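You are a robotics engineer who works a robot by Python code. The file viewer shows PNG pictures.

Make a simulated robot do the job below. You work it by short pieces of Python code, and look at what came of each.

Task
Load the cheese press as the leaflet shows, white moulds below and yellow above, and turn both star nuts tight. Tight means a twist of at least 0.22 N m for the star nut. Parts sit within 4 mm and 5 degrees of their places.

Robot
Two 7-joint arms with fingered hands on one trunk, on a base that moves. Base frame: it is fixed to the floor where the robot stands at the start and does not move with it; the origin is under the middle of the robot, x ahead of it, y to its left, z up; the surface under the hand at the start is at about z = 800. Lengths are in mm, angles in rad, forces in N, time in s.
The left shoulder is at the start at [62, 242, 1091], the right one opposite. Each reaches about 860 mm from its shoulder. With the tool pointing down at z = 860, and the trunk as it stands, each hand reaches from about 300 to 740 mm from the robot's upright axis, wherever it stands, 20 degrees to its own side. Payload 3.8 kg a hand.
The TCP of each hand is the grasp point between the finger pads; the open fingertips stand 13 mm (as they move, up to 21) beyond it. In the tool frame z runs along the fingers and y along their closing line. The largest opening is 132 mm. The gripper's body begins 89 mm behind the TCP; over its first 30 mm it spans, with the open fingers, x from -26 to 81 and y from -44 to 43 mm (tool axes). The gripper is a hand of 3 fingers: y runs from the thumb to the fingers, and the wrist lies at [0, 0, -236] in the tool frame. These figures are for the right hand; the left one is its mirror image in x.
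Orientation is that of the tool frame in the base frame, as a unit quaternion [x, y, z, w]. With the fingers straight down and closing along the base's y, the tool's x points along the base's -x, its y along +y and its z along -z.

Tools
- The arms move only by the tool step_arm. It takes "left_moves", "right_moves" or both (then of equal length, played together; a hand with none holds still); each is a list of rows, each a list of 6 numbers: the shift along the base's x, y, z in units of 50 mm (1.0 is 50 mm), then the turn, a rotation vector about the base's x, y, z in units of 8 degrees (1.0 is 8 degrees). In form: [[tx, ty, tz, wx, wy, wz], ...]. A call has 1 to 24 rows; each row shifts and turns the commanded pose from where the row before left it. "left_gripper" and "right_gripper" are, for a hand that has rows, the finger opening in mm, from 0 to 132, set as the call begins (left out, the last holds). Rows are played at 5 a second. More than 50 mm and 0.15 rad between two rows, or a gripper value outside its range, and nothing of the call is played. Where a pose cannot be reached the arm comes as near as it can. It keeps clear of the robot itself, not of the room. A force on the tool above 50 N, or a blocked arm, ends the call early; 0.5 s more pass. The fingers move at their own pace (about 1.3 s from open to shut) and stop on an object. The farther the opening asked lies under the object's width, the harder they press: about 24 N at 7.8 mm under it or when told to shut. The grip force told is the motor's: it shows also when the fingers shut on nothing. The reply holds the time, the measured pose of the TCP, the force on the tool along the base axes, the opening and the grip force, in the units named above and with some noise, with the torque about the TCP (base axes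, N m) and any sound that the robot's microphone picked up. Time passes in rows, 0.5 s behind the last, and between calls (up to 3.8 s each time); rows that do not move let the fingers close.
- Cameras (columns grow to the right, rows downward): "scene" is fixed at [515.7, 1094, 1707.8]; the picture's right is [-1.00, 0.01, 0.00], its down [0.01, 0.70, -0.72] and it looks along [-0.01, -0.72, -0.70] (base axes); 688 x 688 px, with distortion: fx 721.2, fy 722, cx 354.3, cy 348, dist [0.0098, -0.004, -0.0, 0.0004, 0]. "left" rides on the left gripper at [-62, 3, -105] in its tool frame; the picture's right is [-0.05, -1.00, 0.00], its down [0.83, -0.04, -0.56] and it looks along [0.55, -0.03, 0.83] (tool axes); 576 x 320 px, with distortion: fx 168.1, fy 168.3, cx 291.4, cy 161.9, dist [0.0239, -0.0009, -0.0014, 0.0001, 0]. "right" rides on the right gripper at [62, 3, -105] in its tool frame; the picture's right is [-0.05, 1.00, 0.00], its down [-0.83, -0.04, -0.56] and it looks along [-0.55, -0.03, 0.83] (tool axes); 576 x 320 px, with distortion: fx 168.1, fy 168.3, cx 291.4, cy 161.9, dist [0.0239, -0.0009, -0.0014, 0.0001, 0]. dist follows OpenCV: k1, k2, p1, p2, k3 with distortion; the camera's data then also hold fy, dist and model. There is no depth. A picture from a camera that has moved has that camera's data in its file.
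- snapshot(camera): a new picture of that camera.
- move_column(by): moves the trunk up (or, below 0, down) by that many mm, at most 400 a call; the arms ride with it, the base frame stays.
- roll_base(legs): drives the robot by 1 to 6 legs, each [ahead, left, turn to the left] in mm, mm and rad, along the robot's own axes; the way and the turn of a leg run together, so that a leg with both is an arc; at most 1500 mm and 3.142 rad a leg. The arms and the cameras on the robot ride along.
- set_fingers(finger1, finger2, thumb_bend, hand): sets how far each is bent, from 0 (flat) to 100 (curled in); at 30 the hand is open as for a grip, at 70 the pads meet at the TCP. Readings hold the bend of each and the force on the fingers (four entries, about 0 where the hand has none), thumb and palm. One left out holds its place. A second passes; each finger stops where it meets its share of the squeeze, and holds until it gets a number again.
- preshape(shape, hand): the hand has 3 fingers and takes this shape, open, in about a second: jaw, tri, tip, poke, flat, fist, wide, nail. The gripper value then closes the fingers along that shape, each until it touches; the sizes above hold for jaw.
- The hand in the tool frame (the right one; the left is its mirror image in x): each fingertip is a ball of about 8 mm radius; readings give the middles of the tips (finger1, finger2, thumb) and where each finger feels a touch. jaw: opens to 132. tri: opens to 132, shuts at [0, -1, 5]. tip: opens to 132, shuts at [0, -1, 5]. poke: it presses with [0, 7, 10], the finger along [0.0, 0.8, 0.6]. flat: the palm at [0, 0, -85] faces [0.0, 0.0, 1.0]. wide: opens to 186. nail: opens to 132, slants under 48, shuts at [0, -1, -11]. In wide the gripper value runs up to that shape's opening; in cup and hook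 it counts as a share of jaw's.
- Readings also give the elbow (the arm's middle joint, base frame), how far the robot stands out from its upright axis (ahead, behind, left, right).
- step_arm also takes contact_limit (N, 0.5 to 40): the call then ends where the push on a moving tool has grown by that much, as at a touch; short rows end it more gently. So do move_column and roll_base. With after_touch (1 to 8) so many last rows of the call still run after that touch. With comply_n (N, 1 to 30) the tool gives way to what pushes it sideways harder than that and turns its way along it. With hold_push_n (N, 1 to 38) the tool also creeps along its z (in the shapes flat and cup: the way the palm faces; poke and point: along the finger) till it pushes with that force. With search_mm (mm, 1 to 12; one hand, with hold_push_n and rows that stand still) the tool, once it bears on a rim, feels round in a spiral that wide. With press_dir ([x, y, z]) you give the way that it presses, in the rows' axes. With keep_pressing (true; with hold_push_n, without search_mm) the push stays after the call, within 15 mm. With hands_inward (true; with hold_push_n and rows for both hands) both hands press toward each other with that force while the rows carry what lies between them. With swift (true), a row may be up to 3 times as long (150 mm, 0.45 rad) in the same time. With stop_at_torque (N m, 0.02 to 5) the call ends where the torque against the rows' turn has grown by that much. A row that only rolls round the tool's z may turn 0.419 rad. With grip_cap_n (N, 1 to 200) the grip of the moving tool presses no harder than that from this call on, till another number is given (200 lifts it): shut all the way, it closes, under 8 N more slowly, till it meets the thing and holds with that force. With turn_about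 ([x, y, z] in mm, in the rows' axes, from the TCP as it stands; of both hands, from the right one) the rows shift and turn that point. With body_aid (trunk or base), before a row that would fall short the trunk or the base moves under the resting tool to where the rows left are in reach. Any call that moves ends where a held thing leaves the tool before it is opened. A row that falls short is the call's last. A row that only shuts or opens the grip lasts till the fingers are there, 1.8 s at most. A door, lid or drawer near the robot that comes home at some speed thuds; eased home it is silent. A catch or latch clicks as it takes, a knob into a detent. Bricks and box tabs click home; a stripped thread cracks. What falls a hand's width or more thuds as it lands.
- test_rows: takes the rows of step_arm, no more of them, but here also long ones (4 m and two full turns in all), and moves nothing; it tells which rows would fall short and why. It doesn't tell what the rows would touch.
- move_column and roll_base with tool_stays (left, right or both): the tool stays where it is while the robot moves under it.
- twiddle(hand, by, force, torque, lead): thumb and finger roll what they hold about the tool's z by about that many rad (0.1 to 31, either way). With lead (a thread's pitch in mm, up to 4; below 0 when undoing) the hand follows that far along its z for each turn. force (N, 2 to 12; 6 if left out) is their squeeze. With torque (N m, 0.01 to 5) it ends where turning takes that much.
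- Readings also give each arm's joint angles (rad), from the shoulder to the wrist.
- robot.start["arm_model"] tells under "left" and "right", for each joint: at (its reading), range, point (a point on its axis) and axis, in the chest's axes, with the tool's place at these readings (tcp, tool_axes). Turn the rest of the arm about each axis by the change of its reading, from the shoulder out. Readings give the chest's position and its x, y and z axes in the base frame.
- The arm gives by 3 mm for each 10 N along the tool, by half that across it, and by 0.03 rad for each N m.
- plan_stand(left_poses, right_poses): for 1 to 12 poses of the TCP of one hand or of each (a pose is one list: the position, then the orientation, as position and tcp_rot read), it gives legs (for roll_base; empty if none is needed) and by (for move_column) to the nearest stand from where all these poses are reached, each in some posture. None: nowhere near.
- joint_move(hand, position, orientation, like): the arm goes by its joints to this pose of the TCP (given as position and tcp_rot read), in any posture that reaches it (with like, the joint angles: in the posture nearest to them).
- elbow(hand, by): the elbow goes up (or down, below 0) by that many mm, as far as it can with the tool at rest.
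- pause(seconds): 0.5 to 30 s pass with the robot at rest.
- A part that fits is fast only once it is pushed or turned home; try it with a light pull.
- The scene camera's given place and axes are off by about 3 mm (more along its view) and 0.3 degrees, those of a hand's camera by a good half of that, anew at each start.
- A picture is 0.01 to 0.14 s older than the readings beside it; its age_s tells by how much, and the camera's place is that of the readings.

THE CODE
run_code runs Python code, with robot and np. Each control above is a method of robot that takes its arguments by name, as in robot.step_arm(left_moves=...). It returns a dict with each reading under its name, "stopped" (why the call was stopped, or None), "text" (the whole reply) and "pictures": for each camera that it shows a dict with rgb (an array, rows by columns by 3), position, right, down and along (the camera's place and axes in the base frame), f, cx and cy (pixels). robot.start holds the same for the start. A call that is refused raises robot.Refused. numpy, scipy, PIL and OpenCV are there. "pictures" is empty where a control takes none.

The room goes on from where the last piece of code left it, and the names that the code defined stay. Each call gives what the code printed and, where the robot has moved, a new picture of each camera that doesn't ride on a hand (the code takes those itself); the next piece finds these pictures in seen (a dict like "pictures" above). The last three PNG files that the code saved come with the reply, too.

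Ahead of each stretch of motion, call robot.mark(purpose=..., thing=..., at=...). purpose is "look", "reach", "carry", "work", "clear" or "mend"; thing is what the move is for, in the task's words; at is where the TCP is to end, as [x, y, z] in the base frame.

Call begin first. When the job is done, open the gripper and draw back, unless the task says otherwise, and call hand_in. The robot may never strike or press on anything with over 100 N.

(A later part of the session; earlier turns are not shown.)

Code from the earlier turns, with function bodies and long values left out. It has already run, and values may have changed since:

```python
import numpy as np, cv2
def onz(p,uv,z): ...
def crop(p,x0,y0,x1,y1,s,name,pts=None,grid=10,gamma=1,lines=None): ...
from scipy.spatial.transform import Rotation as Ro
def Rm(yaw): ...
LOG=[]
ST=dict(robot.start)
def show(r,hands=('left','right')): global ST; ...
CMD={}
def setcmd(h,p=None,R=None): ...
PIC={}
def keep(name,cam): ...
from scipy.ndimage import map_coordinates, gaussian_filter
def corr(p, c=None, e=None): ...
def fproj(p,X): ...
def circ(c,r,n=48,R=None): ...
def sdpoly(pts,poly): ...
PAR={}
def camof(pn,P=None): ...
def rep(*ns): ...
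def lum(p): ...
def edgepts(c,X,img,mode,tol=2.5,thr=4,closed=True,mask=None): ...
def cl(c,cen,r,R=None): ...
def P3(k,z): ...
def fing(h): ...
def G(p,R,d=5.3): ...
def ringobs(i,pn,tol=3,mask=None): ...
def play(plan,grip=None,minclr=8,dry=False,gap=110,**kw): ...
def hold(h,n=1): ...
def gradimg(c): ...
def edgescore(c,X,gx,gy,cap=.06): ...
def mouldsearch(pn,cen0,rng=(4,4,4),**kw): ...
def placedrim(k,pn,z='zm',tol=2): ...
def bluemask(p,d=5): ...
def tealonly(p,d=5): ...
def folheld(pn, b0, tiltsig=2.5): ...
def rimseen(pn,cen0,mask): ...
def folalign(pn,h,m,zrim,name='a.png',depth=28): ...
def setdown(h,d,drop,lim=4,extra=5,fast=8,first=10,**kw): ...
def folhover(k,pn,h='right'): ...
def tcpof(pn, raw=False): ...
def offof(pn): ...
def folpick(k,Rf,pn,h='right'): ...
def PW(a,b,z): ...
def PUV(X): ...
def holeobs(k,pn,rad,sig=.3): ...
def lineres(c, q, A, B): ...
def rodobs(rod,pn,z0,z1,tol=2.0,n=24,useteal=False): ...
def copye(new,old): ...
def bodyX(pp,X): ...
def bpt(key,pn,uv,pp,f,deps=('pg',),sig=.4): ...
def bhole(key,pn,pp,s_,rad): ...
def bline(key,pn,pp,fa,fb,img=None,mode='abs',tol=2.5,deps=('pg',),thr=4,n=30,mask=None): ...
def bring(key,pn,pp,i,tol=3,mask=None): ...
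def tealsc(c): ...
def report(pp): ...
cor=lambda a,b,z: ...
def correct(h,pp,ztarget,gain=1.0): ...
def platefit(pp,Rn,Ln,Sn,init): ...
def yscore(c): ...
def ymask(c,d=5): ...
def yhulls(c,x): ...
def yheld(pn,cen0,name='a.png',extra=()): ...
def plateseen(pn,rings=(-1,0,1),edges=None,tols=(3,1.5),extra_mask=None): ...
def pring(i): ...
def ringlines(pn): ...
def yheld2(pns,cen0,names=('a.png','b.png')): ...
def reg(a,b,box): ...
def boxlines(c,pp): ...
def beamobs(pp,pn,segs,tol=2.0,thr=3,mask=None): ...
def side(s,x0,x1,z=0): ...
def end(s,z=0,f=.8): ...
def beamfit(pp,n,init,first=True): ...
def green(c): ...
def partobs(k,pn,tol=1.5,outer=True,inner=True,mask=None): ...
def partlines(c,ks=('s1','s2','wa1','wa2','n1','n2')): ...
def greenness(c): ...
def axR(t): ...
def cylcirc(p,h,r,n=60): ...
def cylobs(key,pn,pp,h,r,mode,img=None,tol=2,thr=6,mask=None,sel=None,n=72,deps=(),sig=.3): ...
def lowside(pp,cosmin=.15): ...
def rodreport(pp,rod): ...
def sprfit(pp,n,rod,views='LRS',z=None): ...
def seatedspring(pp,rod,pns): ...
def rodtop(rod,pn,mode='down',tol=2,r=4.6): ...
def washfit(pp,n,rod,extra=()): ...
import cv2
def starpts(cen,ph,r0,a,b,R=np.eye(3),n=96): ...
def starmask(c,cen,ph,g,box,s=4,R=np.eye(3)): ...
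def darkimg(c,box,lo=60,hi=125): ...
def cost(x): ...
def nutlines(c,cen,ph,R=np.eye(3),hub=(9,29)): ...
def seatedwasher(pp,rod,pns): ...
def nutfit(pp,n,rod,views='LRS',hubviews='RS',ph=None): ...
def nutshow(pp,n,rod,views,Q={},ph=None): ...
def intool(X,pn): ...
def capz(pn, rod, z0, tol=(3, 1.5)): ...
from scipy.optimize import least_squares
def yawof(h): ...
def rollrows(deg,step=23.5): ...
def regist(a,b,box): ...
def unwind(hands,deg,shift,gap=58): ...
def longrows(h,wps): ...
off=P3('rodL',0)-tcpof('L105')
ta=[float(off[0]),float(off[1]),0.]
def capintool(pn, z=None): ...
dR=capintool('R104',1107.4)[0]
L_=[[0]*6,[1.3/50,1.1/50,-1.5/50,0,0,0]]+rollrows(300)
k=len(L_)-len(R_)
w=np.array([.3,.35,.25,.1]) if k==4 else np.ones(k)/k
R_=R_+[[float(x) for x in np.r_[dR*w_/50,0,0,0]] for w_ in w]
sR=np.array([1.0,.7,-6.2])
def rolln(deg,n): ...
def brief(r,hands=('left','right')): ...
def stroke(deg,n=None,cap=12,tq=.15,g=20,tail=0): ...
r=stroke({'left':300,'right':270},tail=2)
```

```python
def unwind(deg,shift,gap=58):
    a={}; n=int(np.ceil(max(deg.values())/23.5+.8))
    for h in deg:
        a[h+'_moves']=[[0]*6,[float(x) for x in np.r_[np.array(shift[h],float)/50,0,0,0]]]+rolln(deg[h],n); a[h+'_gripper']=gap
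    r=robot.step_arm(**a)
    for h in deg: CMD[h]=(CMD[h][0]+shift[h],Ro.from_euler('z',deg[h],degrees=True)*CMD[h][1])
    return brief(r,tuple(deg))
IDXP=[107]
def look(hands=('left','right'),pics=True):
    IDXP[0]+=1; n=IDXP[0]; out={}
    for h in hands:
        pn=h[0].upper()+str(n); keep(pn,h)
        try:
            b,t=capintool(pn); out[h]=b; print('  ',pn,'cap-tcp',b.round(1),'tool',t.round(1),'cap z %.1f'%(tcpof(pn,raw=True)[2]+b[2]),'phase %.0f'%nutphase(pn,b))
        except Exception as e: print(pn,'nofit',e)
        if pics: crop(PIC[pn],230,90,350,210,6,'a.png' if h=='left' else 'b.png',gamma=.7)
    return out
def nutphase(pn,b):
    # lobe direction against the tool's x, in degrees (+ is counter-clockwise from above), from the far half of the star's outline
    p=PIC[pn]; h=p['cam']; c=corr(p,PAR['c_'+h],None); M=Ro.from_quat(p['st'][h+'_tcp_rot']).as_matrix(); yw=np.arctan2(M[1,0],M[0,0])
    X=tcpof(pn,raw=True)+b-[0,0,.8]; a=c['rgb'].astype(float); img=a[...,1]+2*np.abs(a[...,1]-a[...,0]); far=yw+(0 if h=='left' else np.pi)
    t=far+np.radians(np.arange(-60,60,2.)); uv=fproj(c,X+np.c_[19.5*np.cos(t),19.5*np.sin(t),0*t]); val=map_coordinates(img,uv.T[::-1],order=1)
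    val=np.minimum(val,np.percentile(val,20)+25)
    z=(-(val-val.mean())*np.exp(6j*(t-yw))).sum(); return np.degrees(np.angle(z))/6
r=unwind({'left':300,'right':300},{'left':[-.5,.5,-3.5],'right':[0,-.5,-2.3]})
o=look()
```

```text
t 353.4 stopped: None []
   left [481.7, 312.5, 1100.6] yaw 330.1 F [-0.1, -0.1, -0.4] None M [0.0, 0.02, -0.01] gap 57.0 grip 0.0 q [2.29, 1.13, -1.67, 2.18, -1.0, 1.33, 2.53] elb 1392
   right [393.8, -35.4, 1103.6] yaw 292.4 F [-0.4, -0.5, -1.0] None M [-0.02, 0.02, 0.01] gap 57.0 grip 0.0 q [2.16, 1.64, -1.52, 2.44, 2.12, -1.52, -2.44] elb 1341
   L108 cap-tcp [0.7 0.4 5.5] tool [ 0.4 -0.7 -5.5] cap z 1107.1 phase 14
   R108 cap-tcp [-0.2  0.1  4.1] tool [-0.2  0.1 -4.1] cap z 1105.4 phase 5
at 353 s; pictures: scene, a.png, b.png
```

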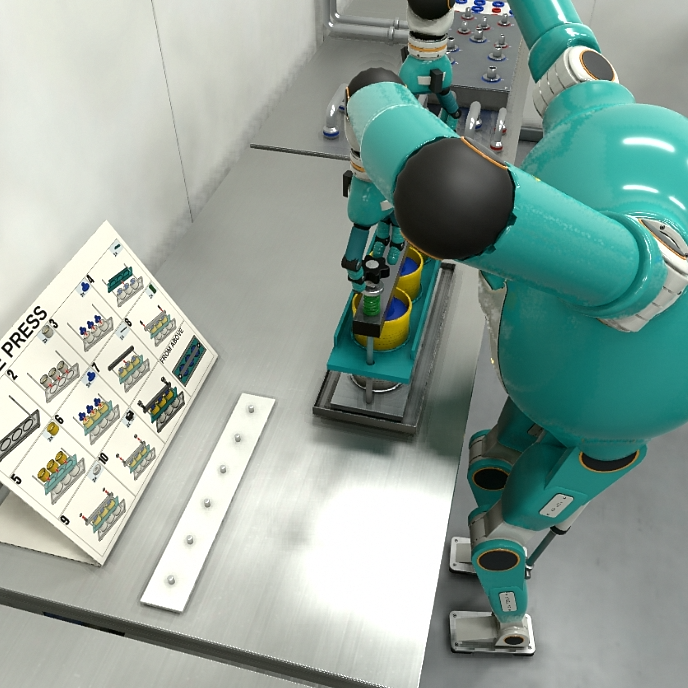

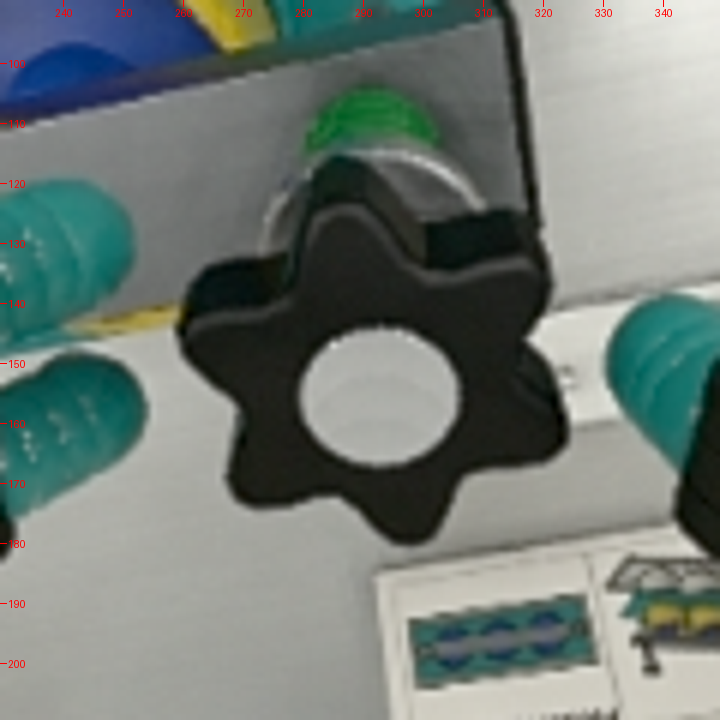

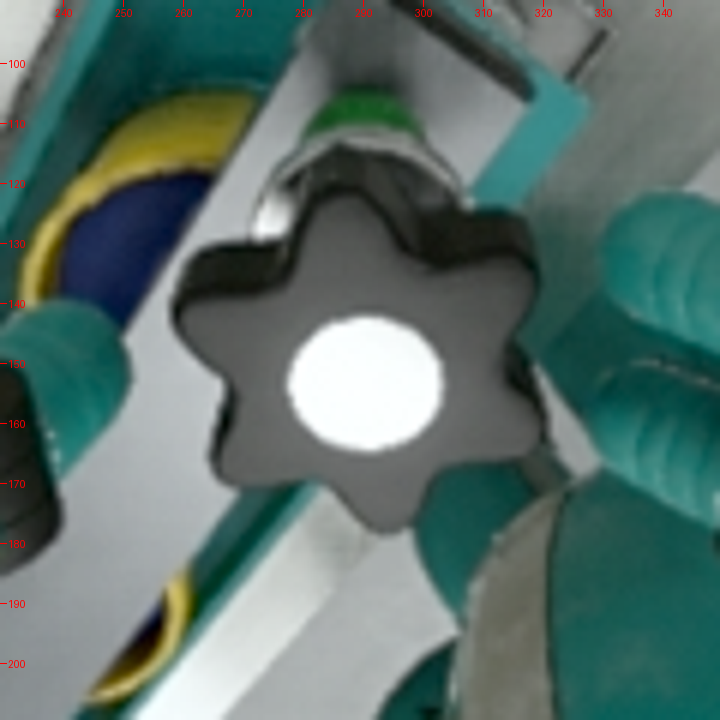

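```python
for i in range(2):
    r=stroke({'left':300,'right':300},tail=0); o=look(pics=False)
    if r['stopped']: break
    r=unwind({'left':300,'right':300},{'left':[0,0,-1.2],'right':[0,0,-1.35]}); o=look()
keep('S%d'%IDXP[0],'scene'); crop(PIC['S%d'%IDXP[0]],335,240,415,335,9,'c.png')
```

```text
t 357.4 stopped: None []
   left [482.1, 313.7, 1097.9] yaw 30.0 F [-0.4, 2.5, -0.4] None M [0.06, 0.0, 0.04] gap 37.3 grip 10.2 q [1.72, 1.01, -0.96, 2.18, -1.19, 1.77, -2.48] elb 1265
   right [393.3, -35.7, 1103.9] yaw 352.3 F [-3.8, -1.5, -1.4] None M [0.01, -0.01, 0.04] gap 36.7 grip 11.9 q [2.49, 1.63, -1.9, 2.43, 2.13, -1.44, 2.75] elb 1360
   L109 cap-tcp [ 0.7 -0.1  5.3] tool [ 0.6  0.5 -5.3] cap z 1104.3 phase 15
   R109 cap-tcp [-0.3 -0.3  3.7] tool [-0.2  0.4 -3.7] cap z 1104.8 phase 13
t 361.9 stopped: None []
   left [481.6, 313.8, 1096.7] yaw 330.1 F [-0.2, 0.6, 0.0] None M [0.0, 0.02, 0.01] gap 57.4 grip 0.1 q [2.25, 1.13, -1.66, 2.18, -1.02, 1.33, 2.54] elb 1391
   right [393.7, -35.7, 1101.9] yaw 292.7 F [1.0, 0.5, -0.2] None M [0.01, 0.02, 0.0] gap 57.4 grip 0.1 q [2.07, 1.63, -1.46, 2.43, 2.11, -1.53, -2.44] elb 1336
   L110 cap-tcp [1.  0.2 6.2] tool [ 0.7 -0.7 -6.2] cap z 1104.4 phase 15
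   R110 cap-tcp [-1.2 -0.1  4.5] tool [-0.4  1.1 -4.5] cap z 1103.8 phase 8
t 366.0 stopped: None []
   left [482.3, 314.6, 1097.3] yaw 29.9 F [1.0, 1.5, -1.0] None M [0.02, -0.01, 0.06] gap 38.3 grip 10.8 q [1.7, 1.01, -0.94, 2.18, -1.2, 1.78, -2.48] elb 1263
   right [392.2, -34.8, 1102.7] yaw 352.0 F [-3.5, -1.6, 4.0] None M [-0.08, -0.02, 0.06] gap 36.0 grip 11.5 q [2.51, 1.63, -1.92, 2.44, 2.13, -1.44, 2.75] elb 1364
   L111 cap-tcp [ 1.  -0.7  5.7] tool [ 0.5  1.2 -5.7] cap z 1103.5 phase 15
   R111 cap-tcp [ 0.4 -1.   3.2] tool [ 0.5  1.  -3.2] cap z 1103.5 phase 15
t 371.1 stopped: None []
   left [482.6, 313.7, 1097.0] yaw 330.0 F [-0.5, 0.2, -0.3] None M [0.03, 0.03, -0.03] gap 57.0 grip 0.1 q [2.29, 1.14, -1.66, 2.19, -1.01, 1.34, 2.55] elb 1389
   right [394.1, -34.7, 1102.4] yaw 292.4 F [-0.5, 0.0, 0.4] None M [-0.01, 0.01, 0.02] gap 57.8 grip 0.1 q [2.17, 1.64, -1.52, 2.44, 2.12, -1.53, -2.44] elb 1334
   L112 cap-tcp [1.8 0.5 5.3] tool [ 1.3 -1.3 -5.3] cap z 1103.4 phase 15
   R112 cap-tcp [-1.5  0.3  4. ] tool [-0.8  1.3 -4. ] cap z 1103.1 phase 11
at 371 s; pictures: scene, a.png, b.png, c.png
```

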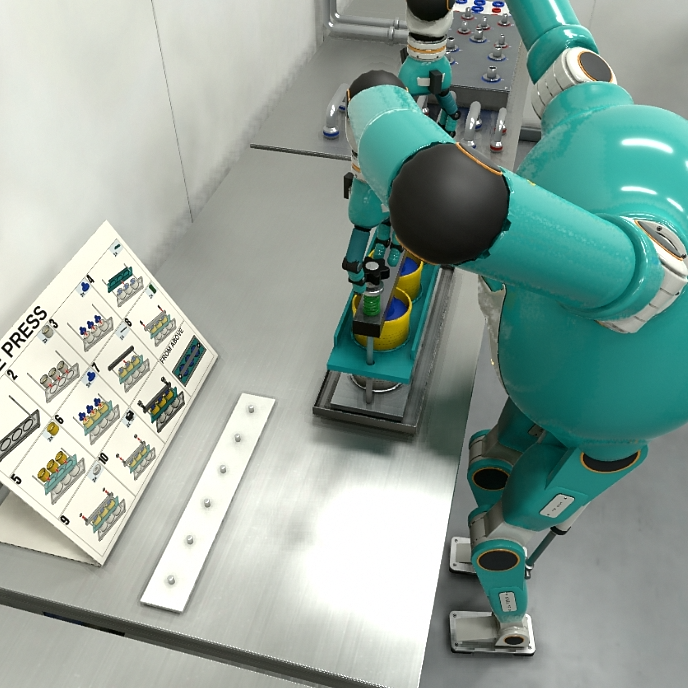

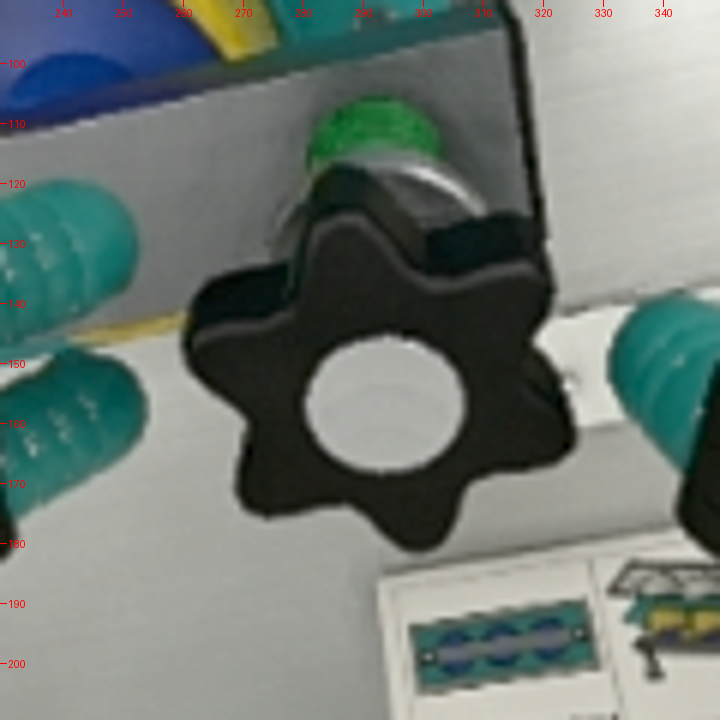

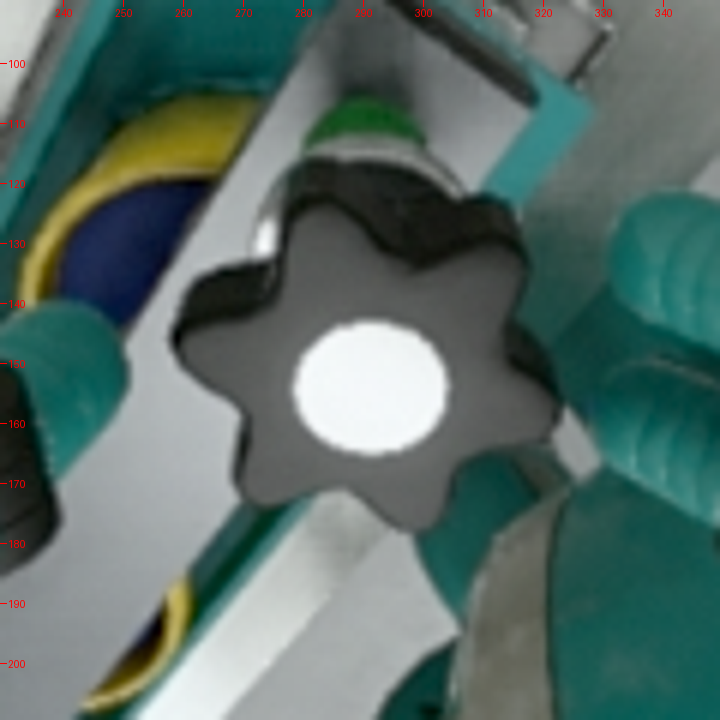

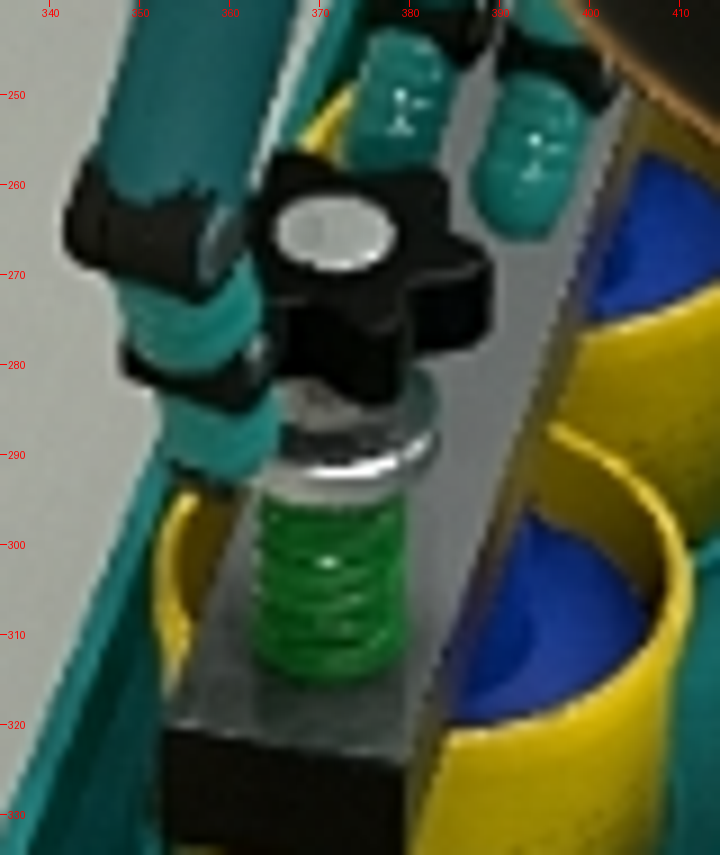

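```python
corr_={'left':np.array([.6,-.2,0]),'right':np.array([-.8,-.3,0])}
for i in range(3):
    r=stroke({'left':300,'right':300},tail=0); o=look(pics=bool(r['stopped']))
    if r['stopped']: break
    r=unwind({'left':300,'right':300},{'left':corr_['left']+[0,0,-1.2],'right':corr_['right']+[0,0,-1.35]}); o=look()
    corr_={h:np.zeros(3) for h in corr_}
keep('S%d'%IDXP[0],'scene'); crop(PIC['S%d'%IDXP[0]],335,240,415,335,9,'c.png')
```

```text
t 374.9 stopped: stopped in row 14 (left hand): the torque grew by the amount asked; the commanded pose is now the measured one []
   left [482.3, 310.8, 1096.8] yaw 80.5 F [-0.8, -2.1, 2.0] None M [-0.01, -0.04, -0.35] gap 37.1 grip 10.3 q [1.78, 1.05, -1.04, 2.19, -1.18, 1.7, -1.62] elb 1283
   right [392.2, -35.5, 1100.3] yaw 43.2 F [-1.5, -0.2, 1.0] None M [0.0, -0.01, -0.03] gap 36.1 grip 12.1 q [2.43, 1.64, -1.84, 2.44, 2.12, -1.45, 1.87] elb 1353
   L113 cap-tcp [1.3 1.8 3.5] tool [ 2.   1.  -3.5] cap z 1100.7 phase 12
   R113 cap-tcp [ 0.1 -0.5  3.8] tool [-0.3  0.5 -3.8] cap z 1100.9 phase 13
at 375 s; pictures: scene, a.png, b.png, c.png
```

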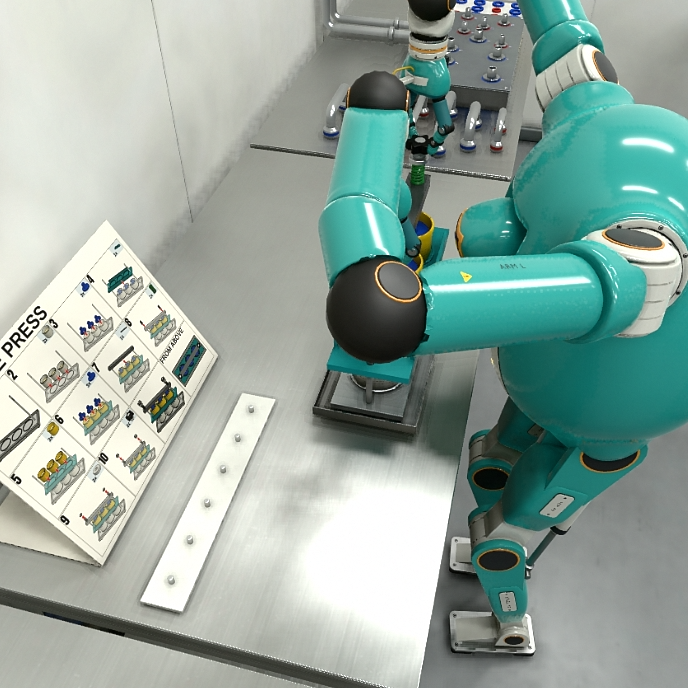

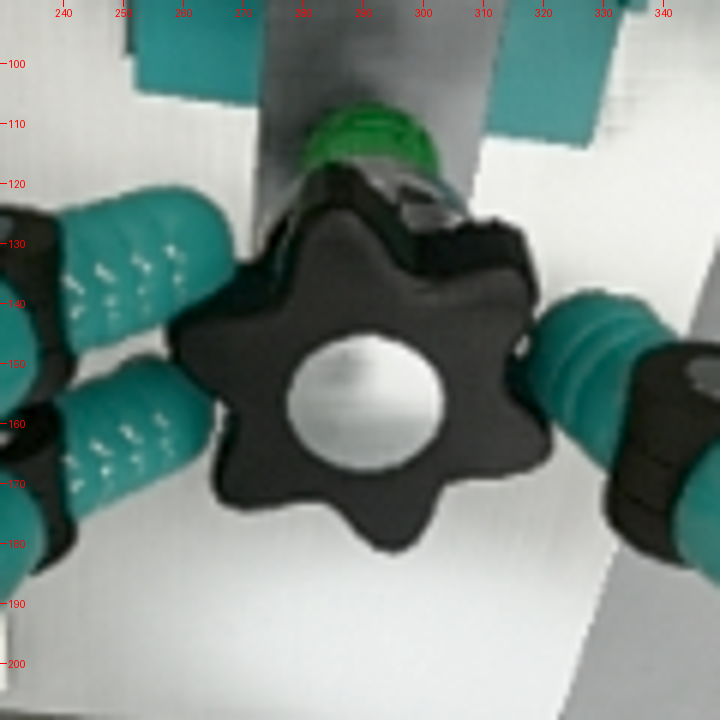

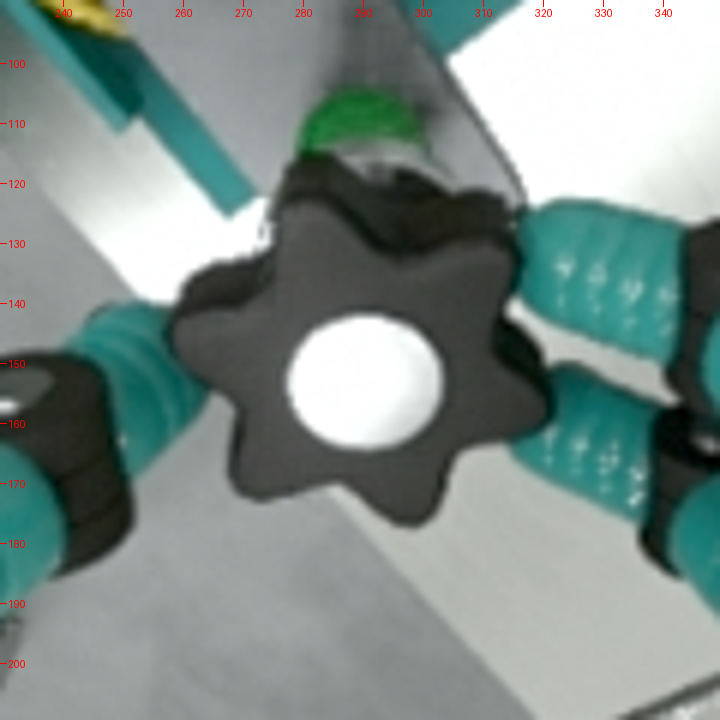

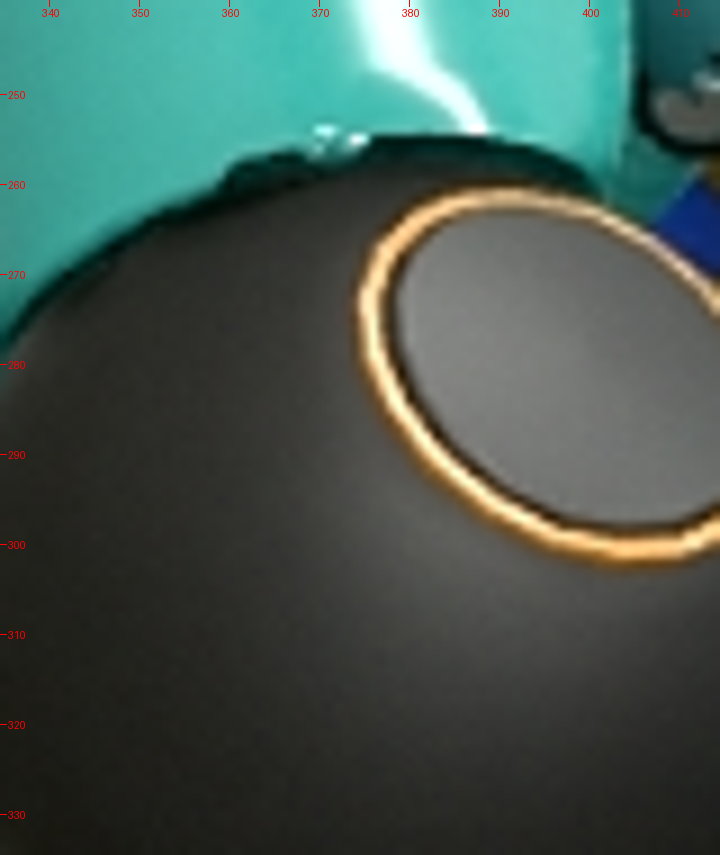

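```python
print(r['text'])
crop(PIC['L113'],0,0,576,320,2,'a.png',grid=50,gamma=.8); crop(PIC['R113'],0,0,576,320,2,'b.png',grid=50,gamma=.8); crop(PIC['S113'],380,110,460,200,10,'c.png')
for a,b in(('S102','S113'),): print('right spring/beam shift px',regist(a,b,(408,160,430,186)),'washer',regist(a,b,(408,153,429,166)))
```

```text
time: 374.9
left_position: [482.3, 310.8, 1096.8]
left_tcp_rot: [0.763, 0.646, -0.002, 0.004]
left_contact_force: [-0.8, -2.1, 2.0]
left_moment: [-0.01, -0.04, -0.35]
left_finger_gap: 37.1
left_grasp_force: 10.3
left_shape: jaw
left_bend: [60.0, 58.0, 59.0]
left_finger forces: [10.6, 5.0, 0.0, 0.0, 11.1, 0.1]
left_fingertips: [[-12.1, 24.6, 5.5], [12.2, 27.2, 4.7], [-0.1, -27.0, 3.8]]
left_touch: [[-8.2, 20.9, 3.4], [7.4, 23.5, 4.5], [-2.4, -21.9, 3.6]]
left_joint angles: [1.777, 1.051, -1.037, 2.189, -1.178, 1.696, -1.62]
left_elbow: [488.9, 612.5, 1283.1]
right_position: [392.2, -35.5, 1100.3]
right_tcp_rot: [0.93, 0.368, 0.002, 0.0]
right_contact_force: [-1.5, -0.2, 1.0]
right_moment: [0.0, -0.01, -0.03]
right_finger_gap: 36.1
right_grasp_force: 12.1
right_shape: wide
right_bend: [59.0, 59.0, 59.0]
right_finger forces: [5.8, 7.3, 0.0, 0.0, 11.2, 0.0]
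right_fingertips: [[11.9, 25.6, 4.8], [-11.9, 25.9, 5.9], [-0.8, -27.2, 3.7]]
right_touch: [[7.5, 21.7, 6.6], [-8.0, 21.7, 5.9], [0.2, -20.5, 4.8]]
right_joint angles: [2.429, 1.644, -1.836, 2.442, 2.124, -1.454, 1.869]
right_elbow: [219.4, -281.2, 1353.1]
left joints allow a turn about the tool's z of: [1.396, -5.411]
right joints allow a turn about the tool's z of: [1.222, -4.887]
trunk travel left (down, up): [-476.0, 6.0]
robot x, y, heading: [157.9, 232.8, -0.109]
stands out: [380.0, 280.0, 474.0, 576.0]
chest position: [143.2, 235.3, 1180.1]
chest axes: [[0.9835, -0.1049, -0.1474], [0.106, 0.9944, -0.0001], [0.1466, -0.0155, 0.9891]]
stopped in row 14 (left hand): the torque grew by the amount asked; the commanded pose is now the measured one
right spring/beam shift px [0.01 0.03] washer [0.04 0.2 ]
at 375 s; pictures: a.png, b.png, c.png
```

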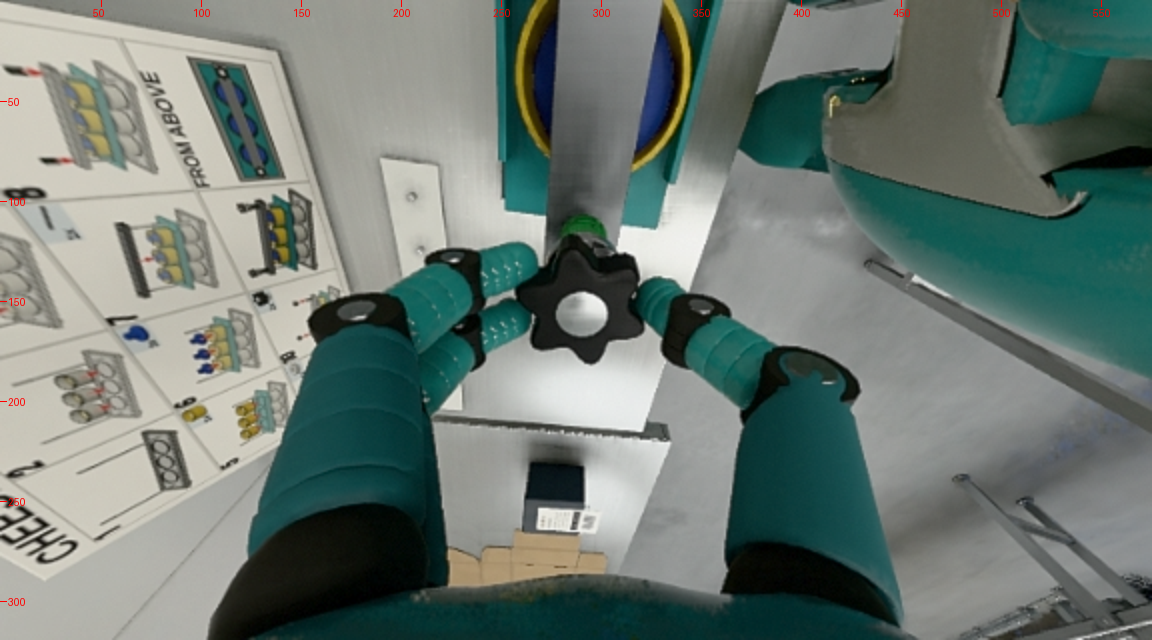

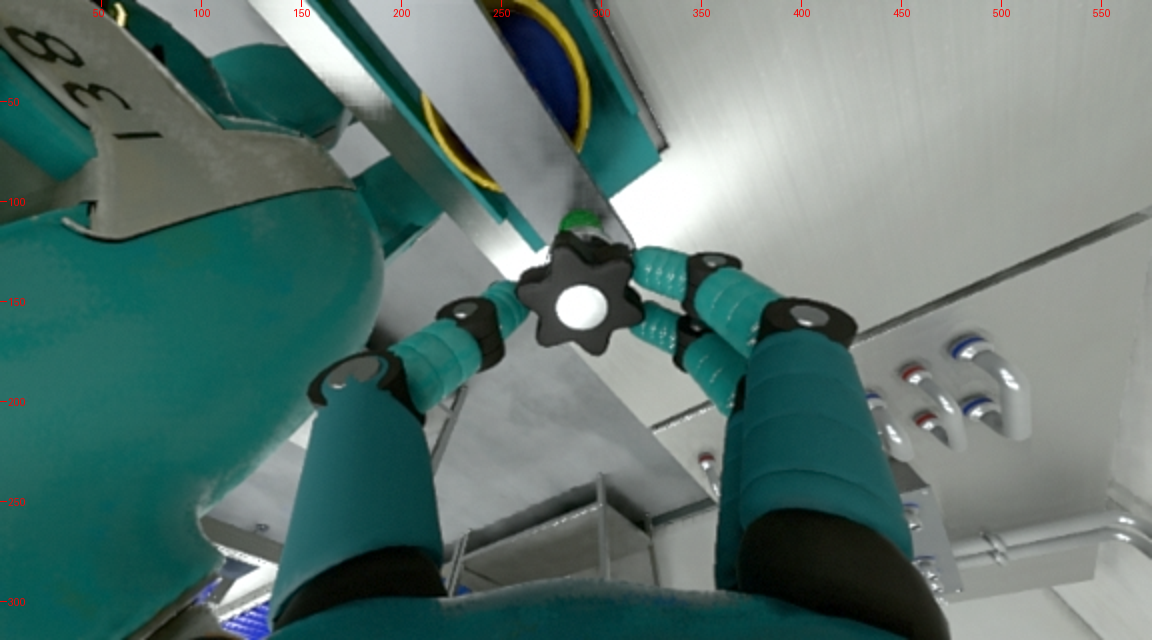

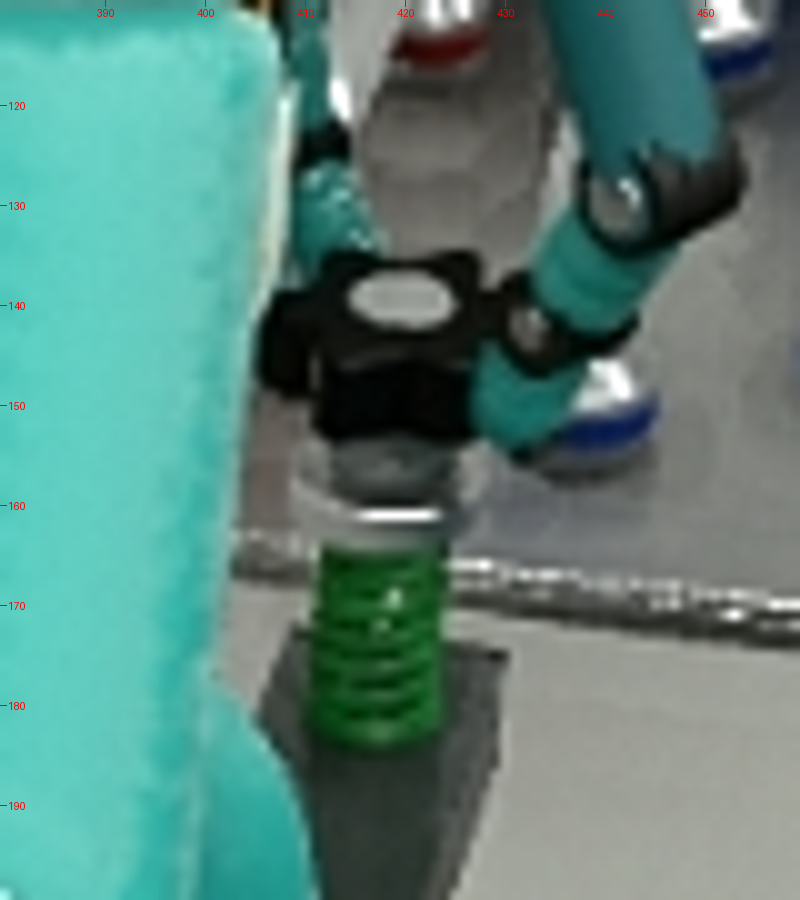

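```python
for pn in('S105','S106','S112'): print(pn,'left cap',capz(pn,'rodL',{'S105':1109,'S106':1108,'S112':1104}[pn]))
for pn in('S102','S113'): print(pn,'right cap',capz(pn,'rodR',1107 if pn=='S102' else 1102))
rep('wsL','wsR','spL','spR','hub')
def stacklines(c,rod,zc):
    p=PAR['ws'+rod[-1]]
    return [cl(c,P3(rod,zc),9.1),cl(c,P3(rod,zc-30),11.4),fproj(c,cylcirc(p,7.3,16.2)),fproj(c,cylcirc(p,0,16.2))]
zl=capz('S112','rodL',1104)[0]; zr=capz('S113','rodR',1102)[0]
c=camof('S112'); crop(c,350,250,395,305,18,'a.png',lines=stacklines(c,'rodL',zl),gamma=.7)
c=camof('S113'); crop(c,400,130,440,172,22,'b.png',lines=stacklines(c,'rodR',zr),gamma=.7)
c=camof('S102'); crop(c,350,250,395,305,18,'c.png',lines=stacklines(c,'rodL',zl)[2:],gamma=.7)
```

```text
S105 left cap (1108.86, -0.22, 38)
S106 left cap (1107.82, 0.44, 48)
S112 left cap (1104.05, 0.43, 48)
S102 right cap (1107.78, 0.35, 48)
S113 right cap (1103.39, 0.13, 48)
wsL [ 4.8250e+02  3.1440e+02  1.0636e+03 -3.0000e-01  1.2000e+00] +- [0.2 0.4 0.5 3.  3. ]
wsR [ 3.9290e+02 -3.5400e+01  1.0631e+03  4.0000e-01  0.0000e+00] +- [0.2 0.2 0.4 2.9 2.9]
spL [ 482.7  312.7 1023.1    1.9   -3.4] +- [0.2 0.4 0.5 2.8 2.8]
spR [ 3.9260e+02 -3.4600e+01  1.0231e+03  2.0000e-01  4.0000e-01] +- [0.2 0.2 0.4 2.8 2.8]
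hub [11.5 29.8] +- [0.3 0.3]
at 375 s; pictures: a.png, b.png, c.png
```

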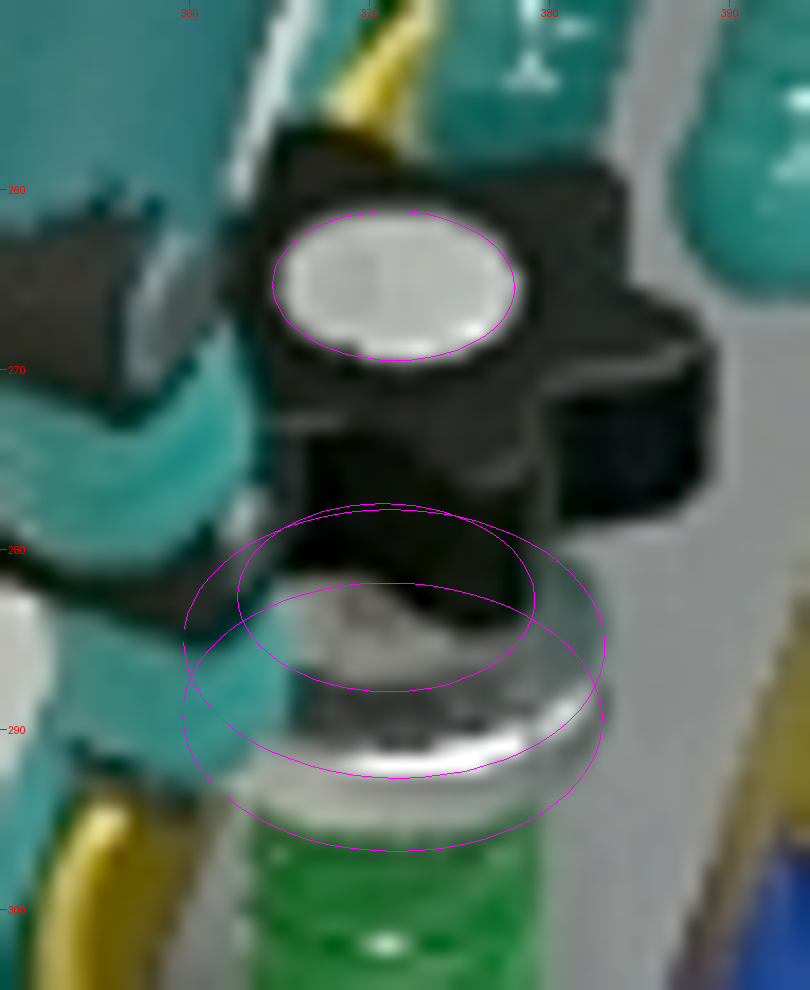

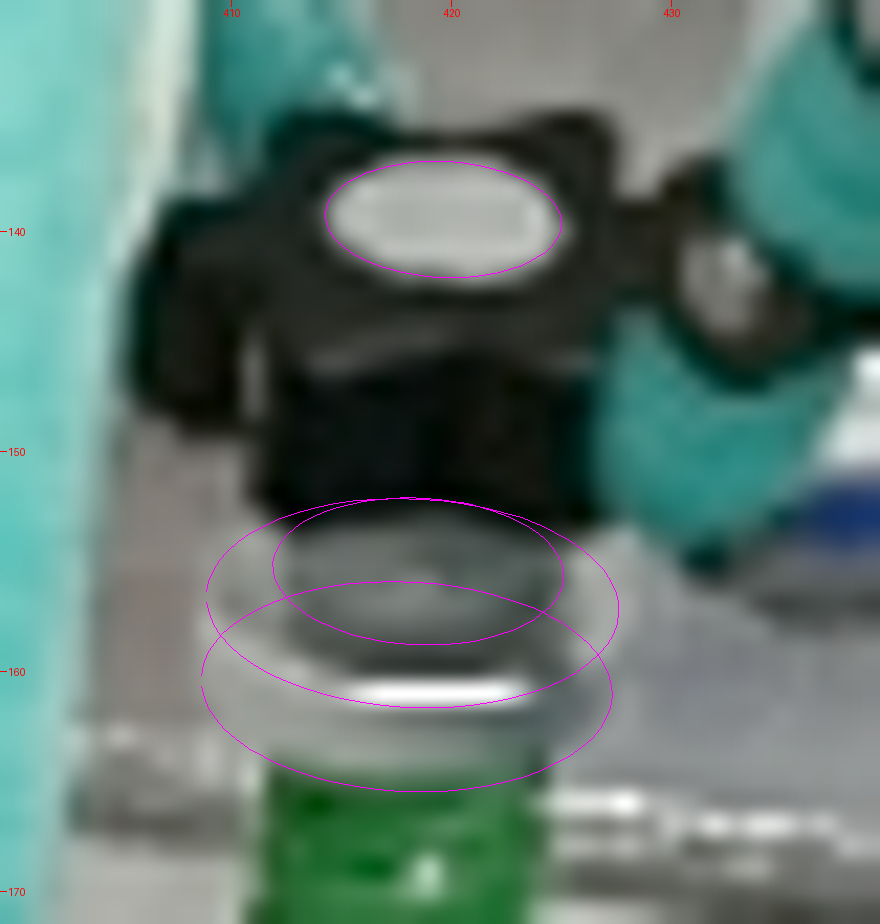

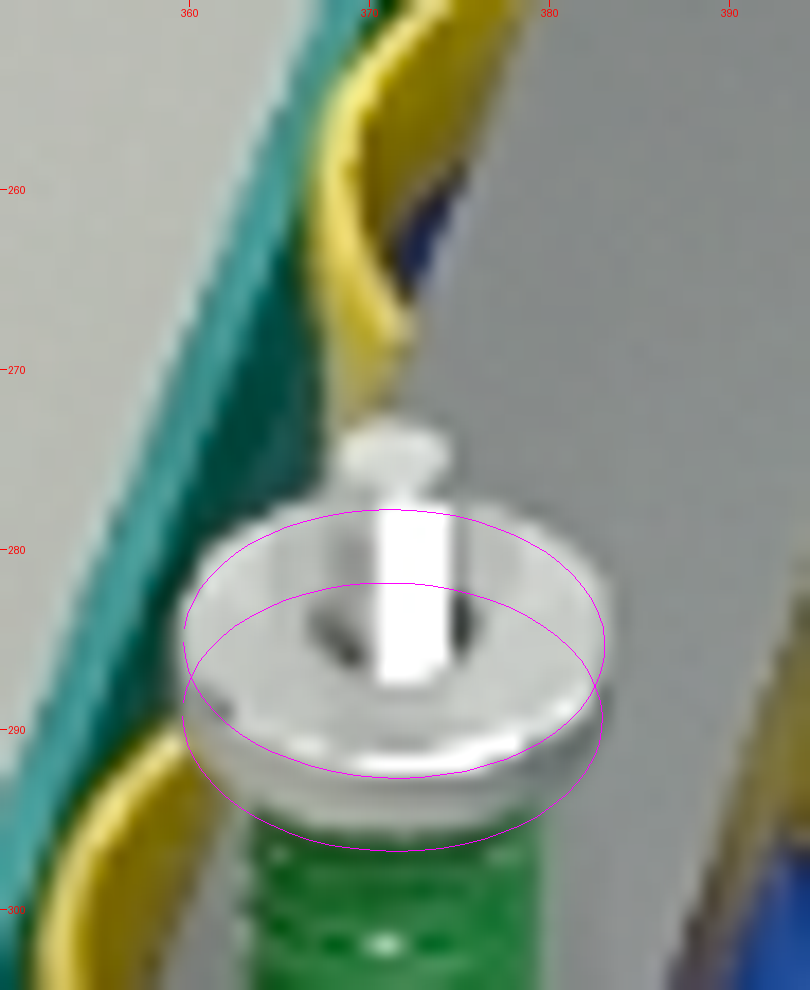

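```python
setcmd('left'); setcmd('right')
robot.mark(purpose='work',thing='star nut on left rod',at=[float(x) for x in P3('rodL',1097)])
r=brief(robot.step_arm(left_moves=rolln(-5,4)+[[0]*6]*3)); fing('left'); o=look(('left',))
```

```text
t 376.4 stopped: None []
   left [482.6, 311.3, 1096.8] yaw 76.5 F [0.4, 0.1, 0.5] [0.37, -0.59, -0.07] M [-0.04, -0.04, 0.15] gap 37.4 grip 12.0 q [1.77, 1.05, -1.03, 2.19, -1.18, 1.7, -1.69] elb 1280
   right [392.2, -35.5, 1100.3] yaw 43.1 F [-2.1, 0.1, 1.5] [-1.07, -0.42, 0.88] M [-0.02, -0.01, -0.05] gap 36.1 grip 12.1 q [2.43, 1.64, -1.84, 2.44, 2.12, -1.45, 1.87] elb 1353
   tips [[-12.1, 24.6, 5.5], [12.2, 27.2, 4.7], [-0.1, -27.0, 3.8]] forces [6.0, 9.3, 0.0, 0.0, 11.6, 0.1] bend [60.0, 58.0, 59.0]
   L114 cap-tcp [1.1 1.1 3.5] tool [ 1.3  0.8 -3.5] cap z 1101.5 phase 15
at 376 s; pictures: scene, a.png
```

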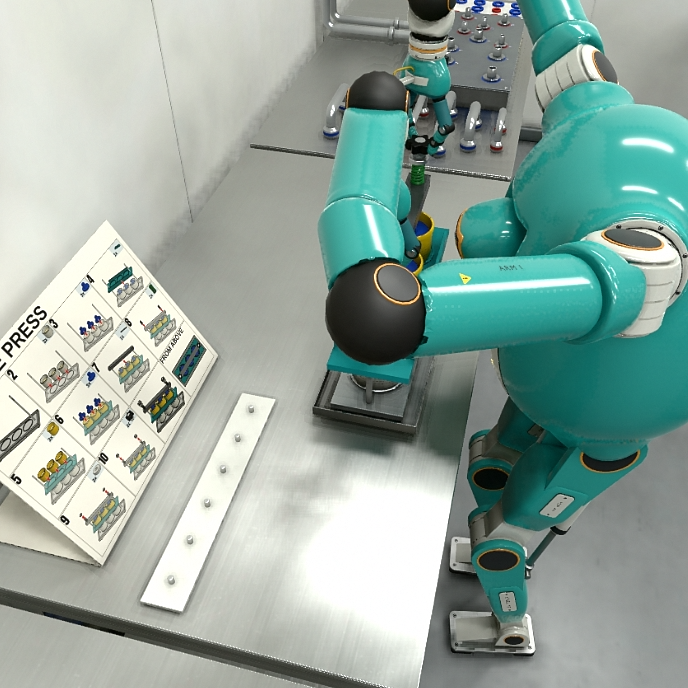

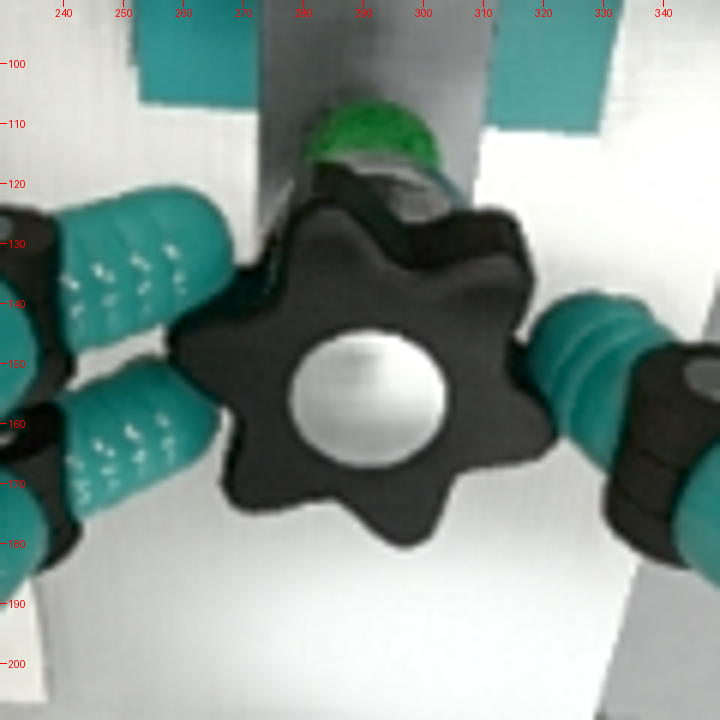

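```python
robot.mark(purpose='work',thing='star nut on right rod',at=[float(x) for x in P3('rodR',1100)])
r=brief(robot.step_arm(right_moves=[[0,0,0,0,0,-3.5/8]]*17,stop_at_torque=0.33)); fing('right'); o=look(('right',))
```

```text
t 379.7 stopped: stopped in row 9 (right hand): the torque grew by the amount asked; the commanded pose is now the measured one []
   left [482.6, 311.3, 1096.8] yaw 76.6 F [1.5, -0.5, -0.6] None M [0.05, -0.02, 0.08] gap 37.5 grip 12.4 q [1.78, 1.05, -1.02, 2.19, -1.17, 1.71, -1.68] elb 1275
   right [392.2, -35.0, 1100.6] yaw 14.9 F [-1.1, 1.6, 0.5] None M [-0.1, -0.07, 0.27] gap 35.7 grip 12.3 q [2.54, 1.64, -1.93, 2.45, 2.13, -1.44, 2.36] elb 1359
   tips [[11.9, 25.6, 4.8], [-12.0, 25.5, 6.2], [-0.8, -27.2, 3.7]] forces [8.1, 5.4, 0.1, 0.0, 11.7, 0.1] bend [60.0, 60.0, 59.0]
   R115 cap-tcp [-0.2 -0.4  3.2] tool [-0.3  0.4 -3.2] cap z 1101.7 phase 16
at 380 s; pictures: scene, b.png
```

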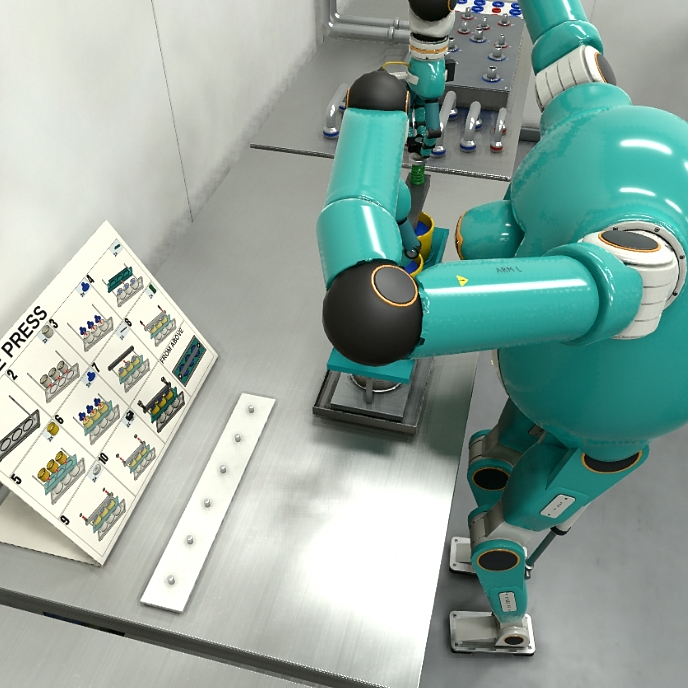

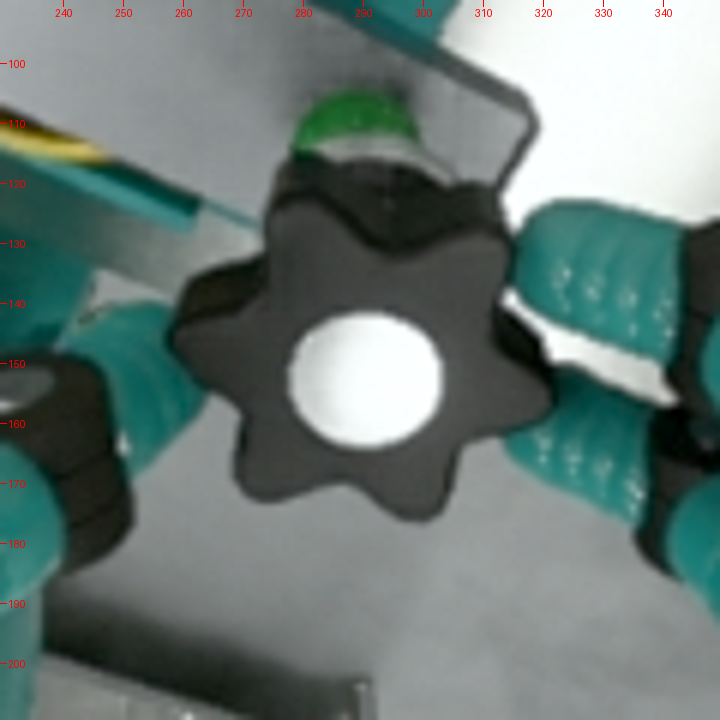

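```python
setcmd('left'); setcmd('right')
robot.mark(purpose='work',thing='both star nuts',at=[float(x) for x in P3('rodL',1097)])
r=brief(robot.step_arm(left_moves=rolln(-3.5,4)+[[0]*6]*3,right_moves=rolln(-3.0,4)+[[0]*6]*3)); fing('left'); fing('right'); o=look()
```

```text
t 381.2 stopped: None []
   left [482.7, 310.9, 1096.8] yaw 73.7 F [1.0, 2.0, 0.3] [0.47, 1.67, 0.1] M [-0.01, 0.0, 0.36] gap 37.6 grip 11.3 q [1.78, 1.05, -1.01, 2.19, -1.18, 1.72, -1.72] elb 1276
   right [391.3, -35.0, 1100.7] yaw 11.9 F [-3.2, -0.3, -0.4] [-2.38, -0.11, 0.09] M [-0.13, -0.08, 0.36] gap 35.7 grip 12.1 q [2.54, 1.64, -1.93, 2.44, 2.13, -1.44, 2.41] elb 1361
   tips [[-12.1, 24.6, 5.5], [12.2, 27.2, 4.7], [-0.1, -27.0, 3.8]] forces [4.4, 10.6, 0.0, 0.1, 13.7, 0.0] bend [60.0, 58.0, 59.0]
   tips [[11.9, 25.6, 4.8], [-12.0, 25.5, 6.2], [-0.8, -27.2, 3.7]] forces [9.3, 5.4, 0.0, 0.1, 12.8, 0.0] bend [60.0, 60.0, 59.0]
   L116 cap-tcp [1.2 1.7 3.6] tool [ 1.9  0.7 -3.6] cap z 1100.5 phase 18
   R116 cap-tcp [ 0.1 -0.9  3.2] tool [-0.1  0.9 -3.2] cap z 1102.3 phase 17
at 381 s; pictures: scene, a.png, b.png
```

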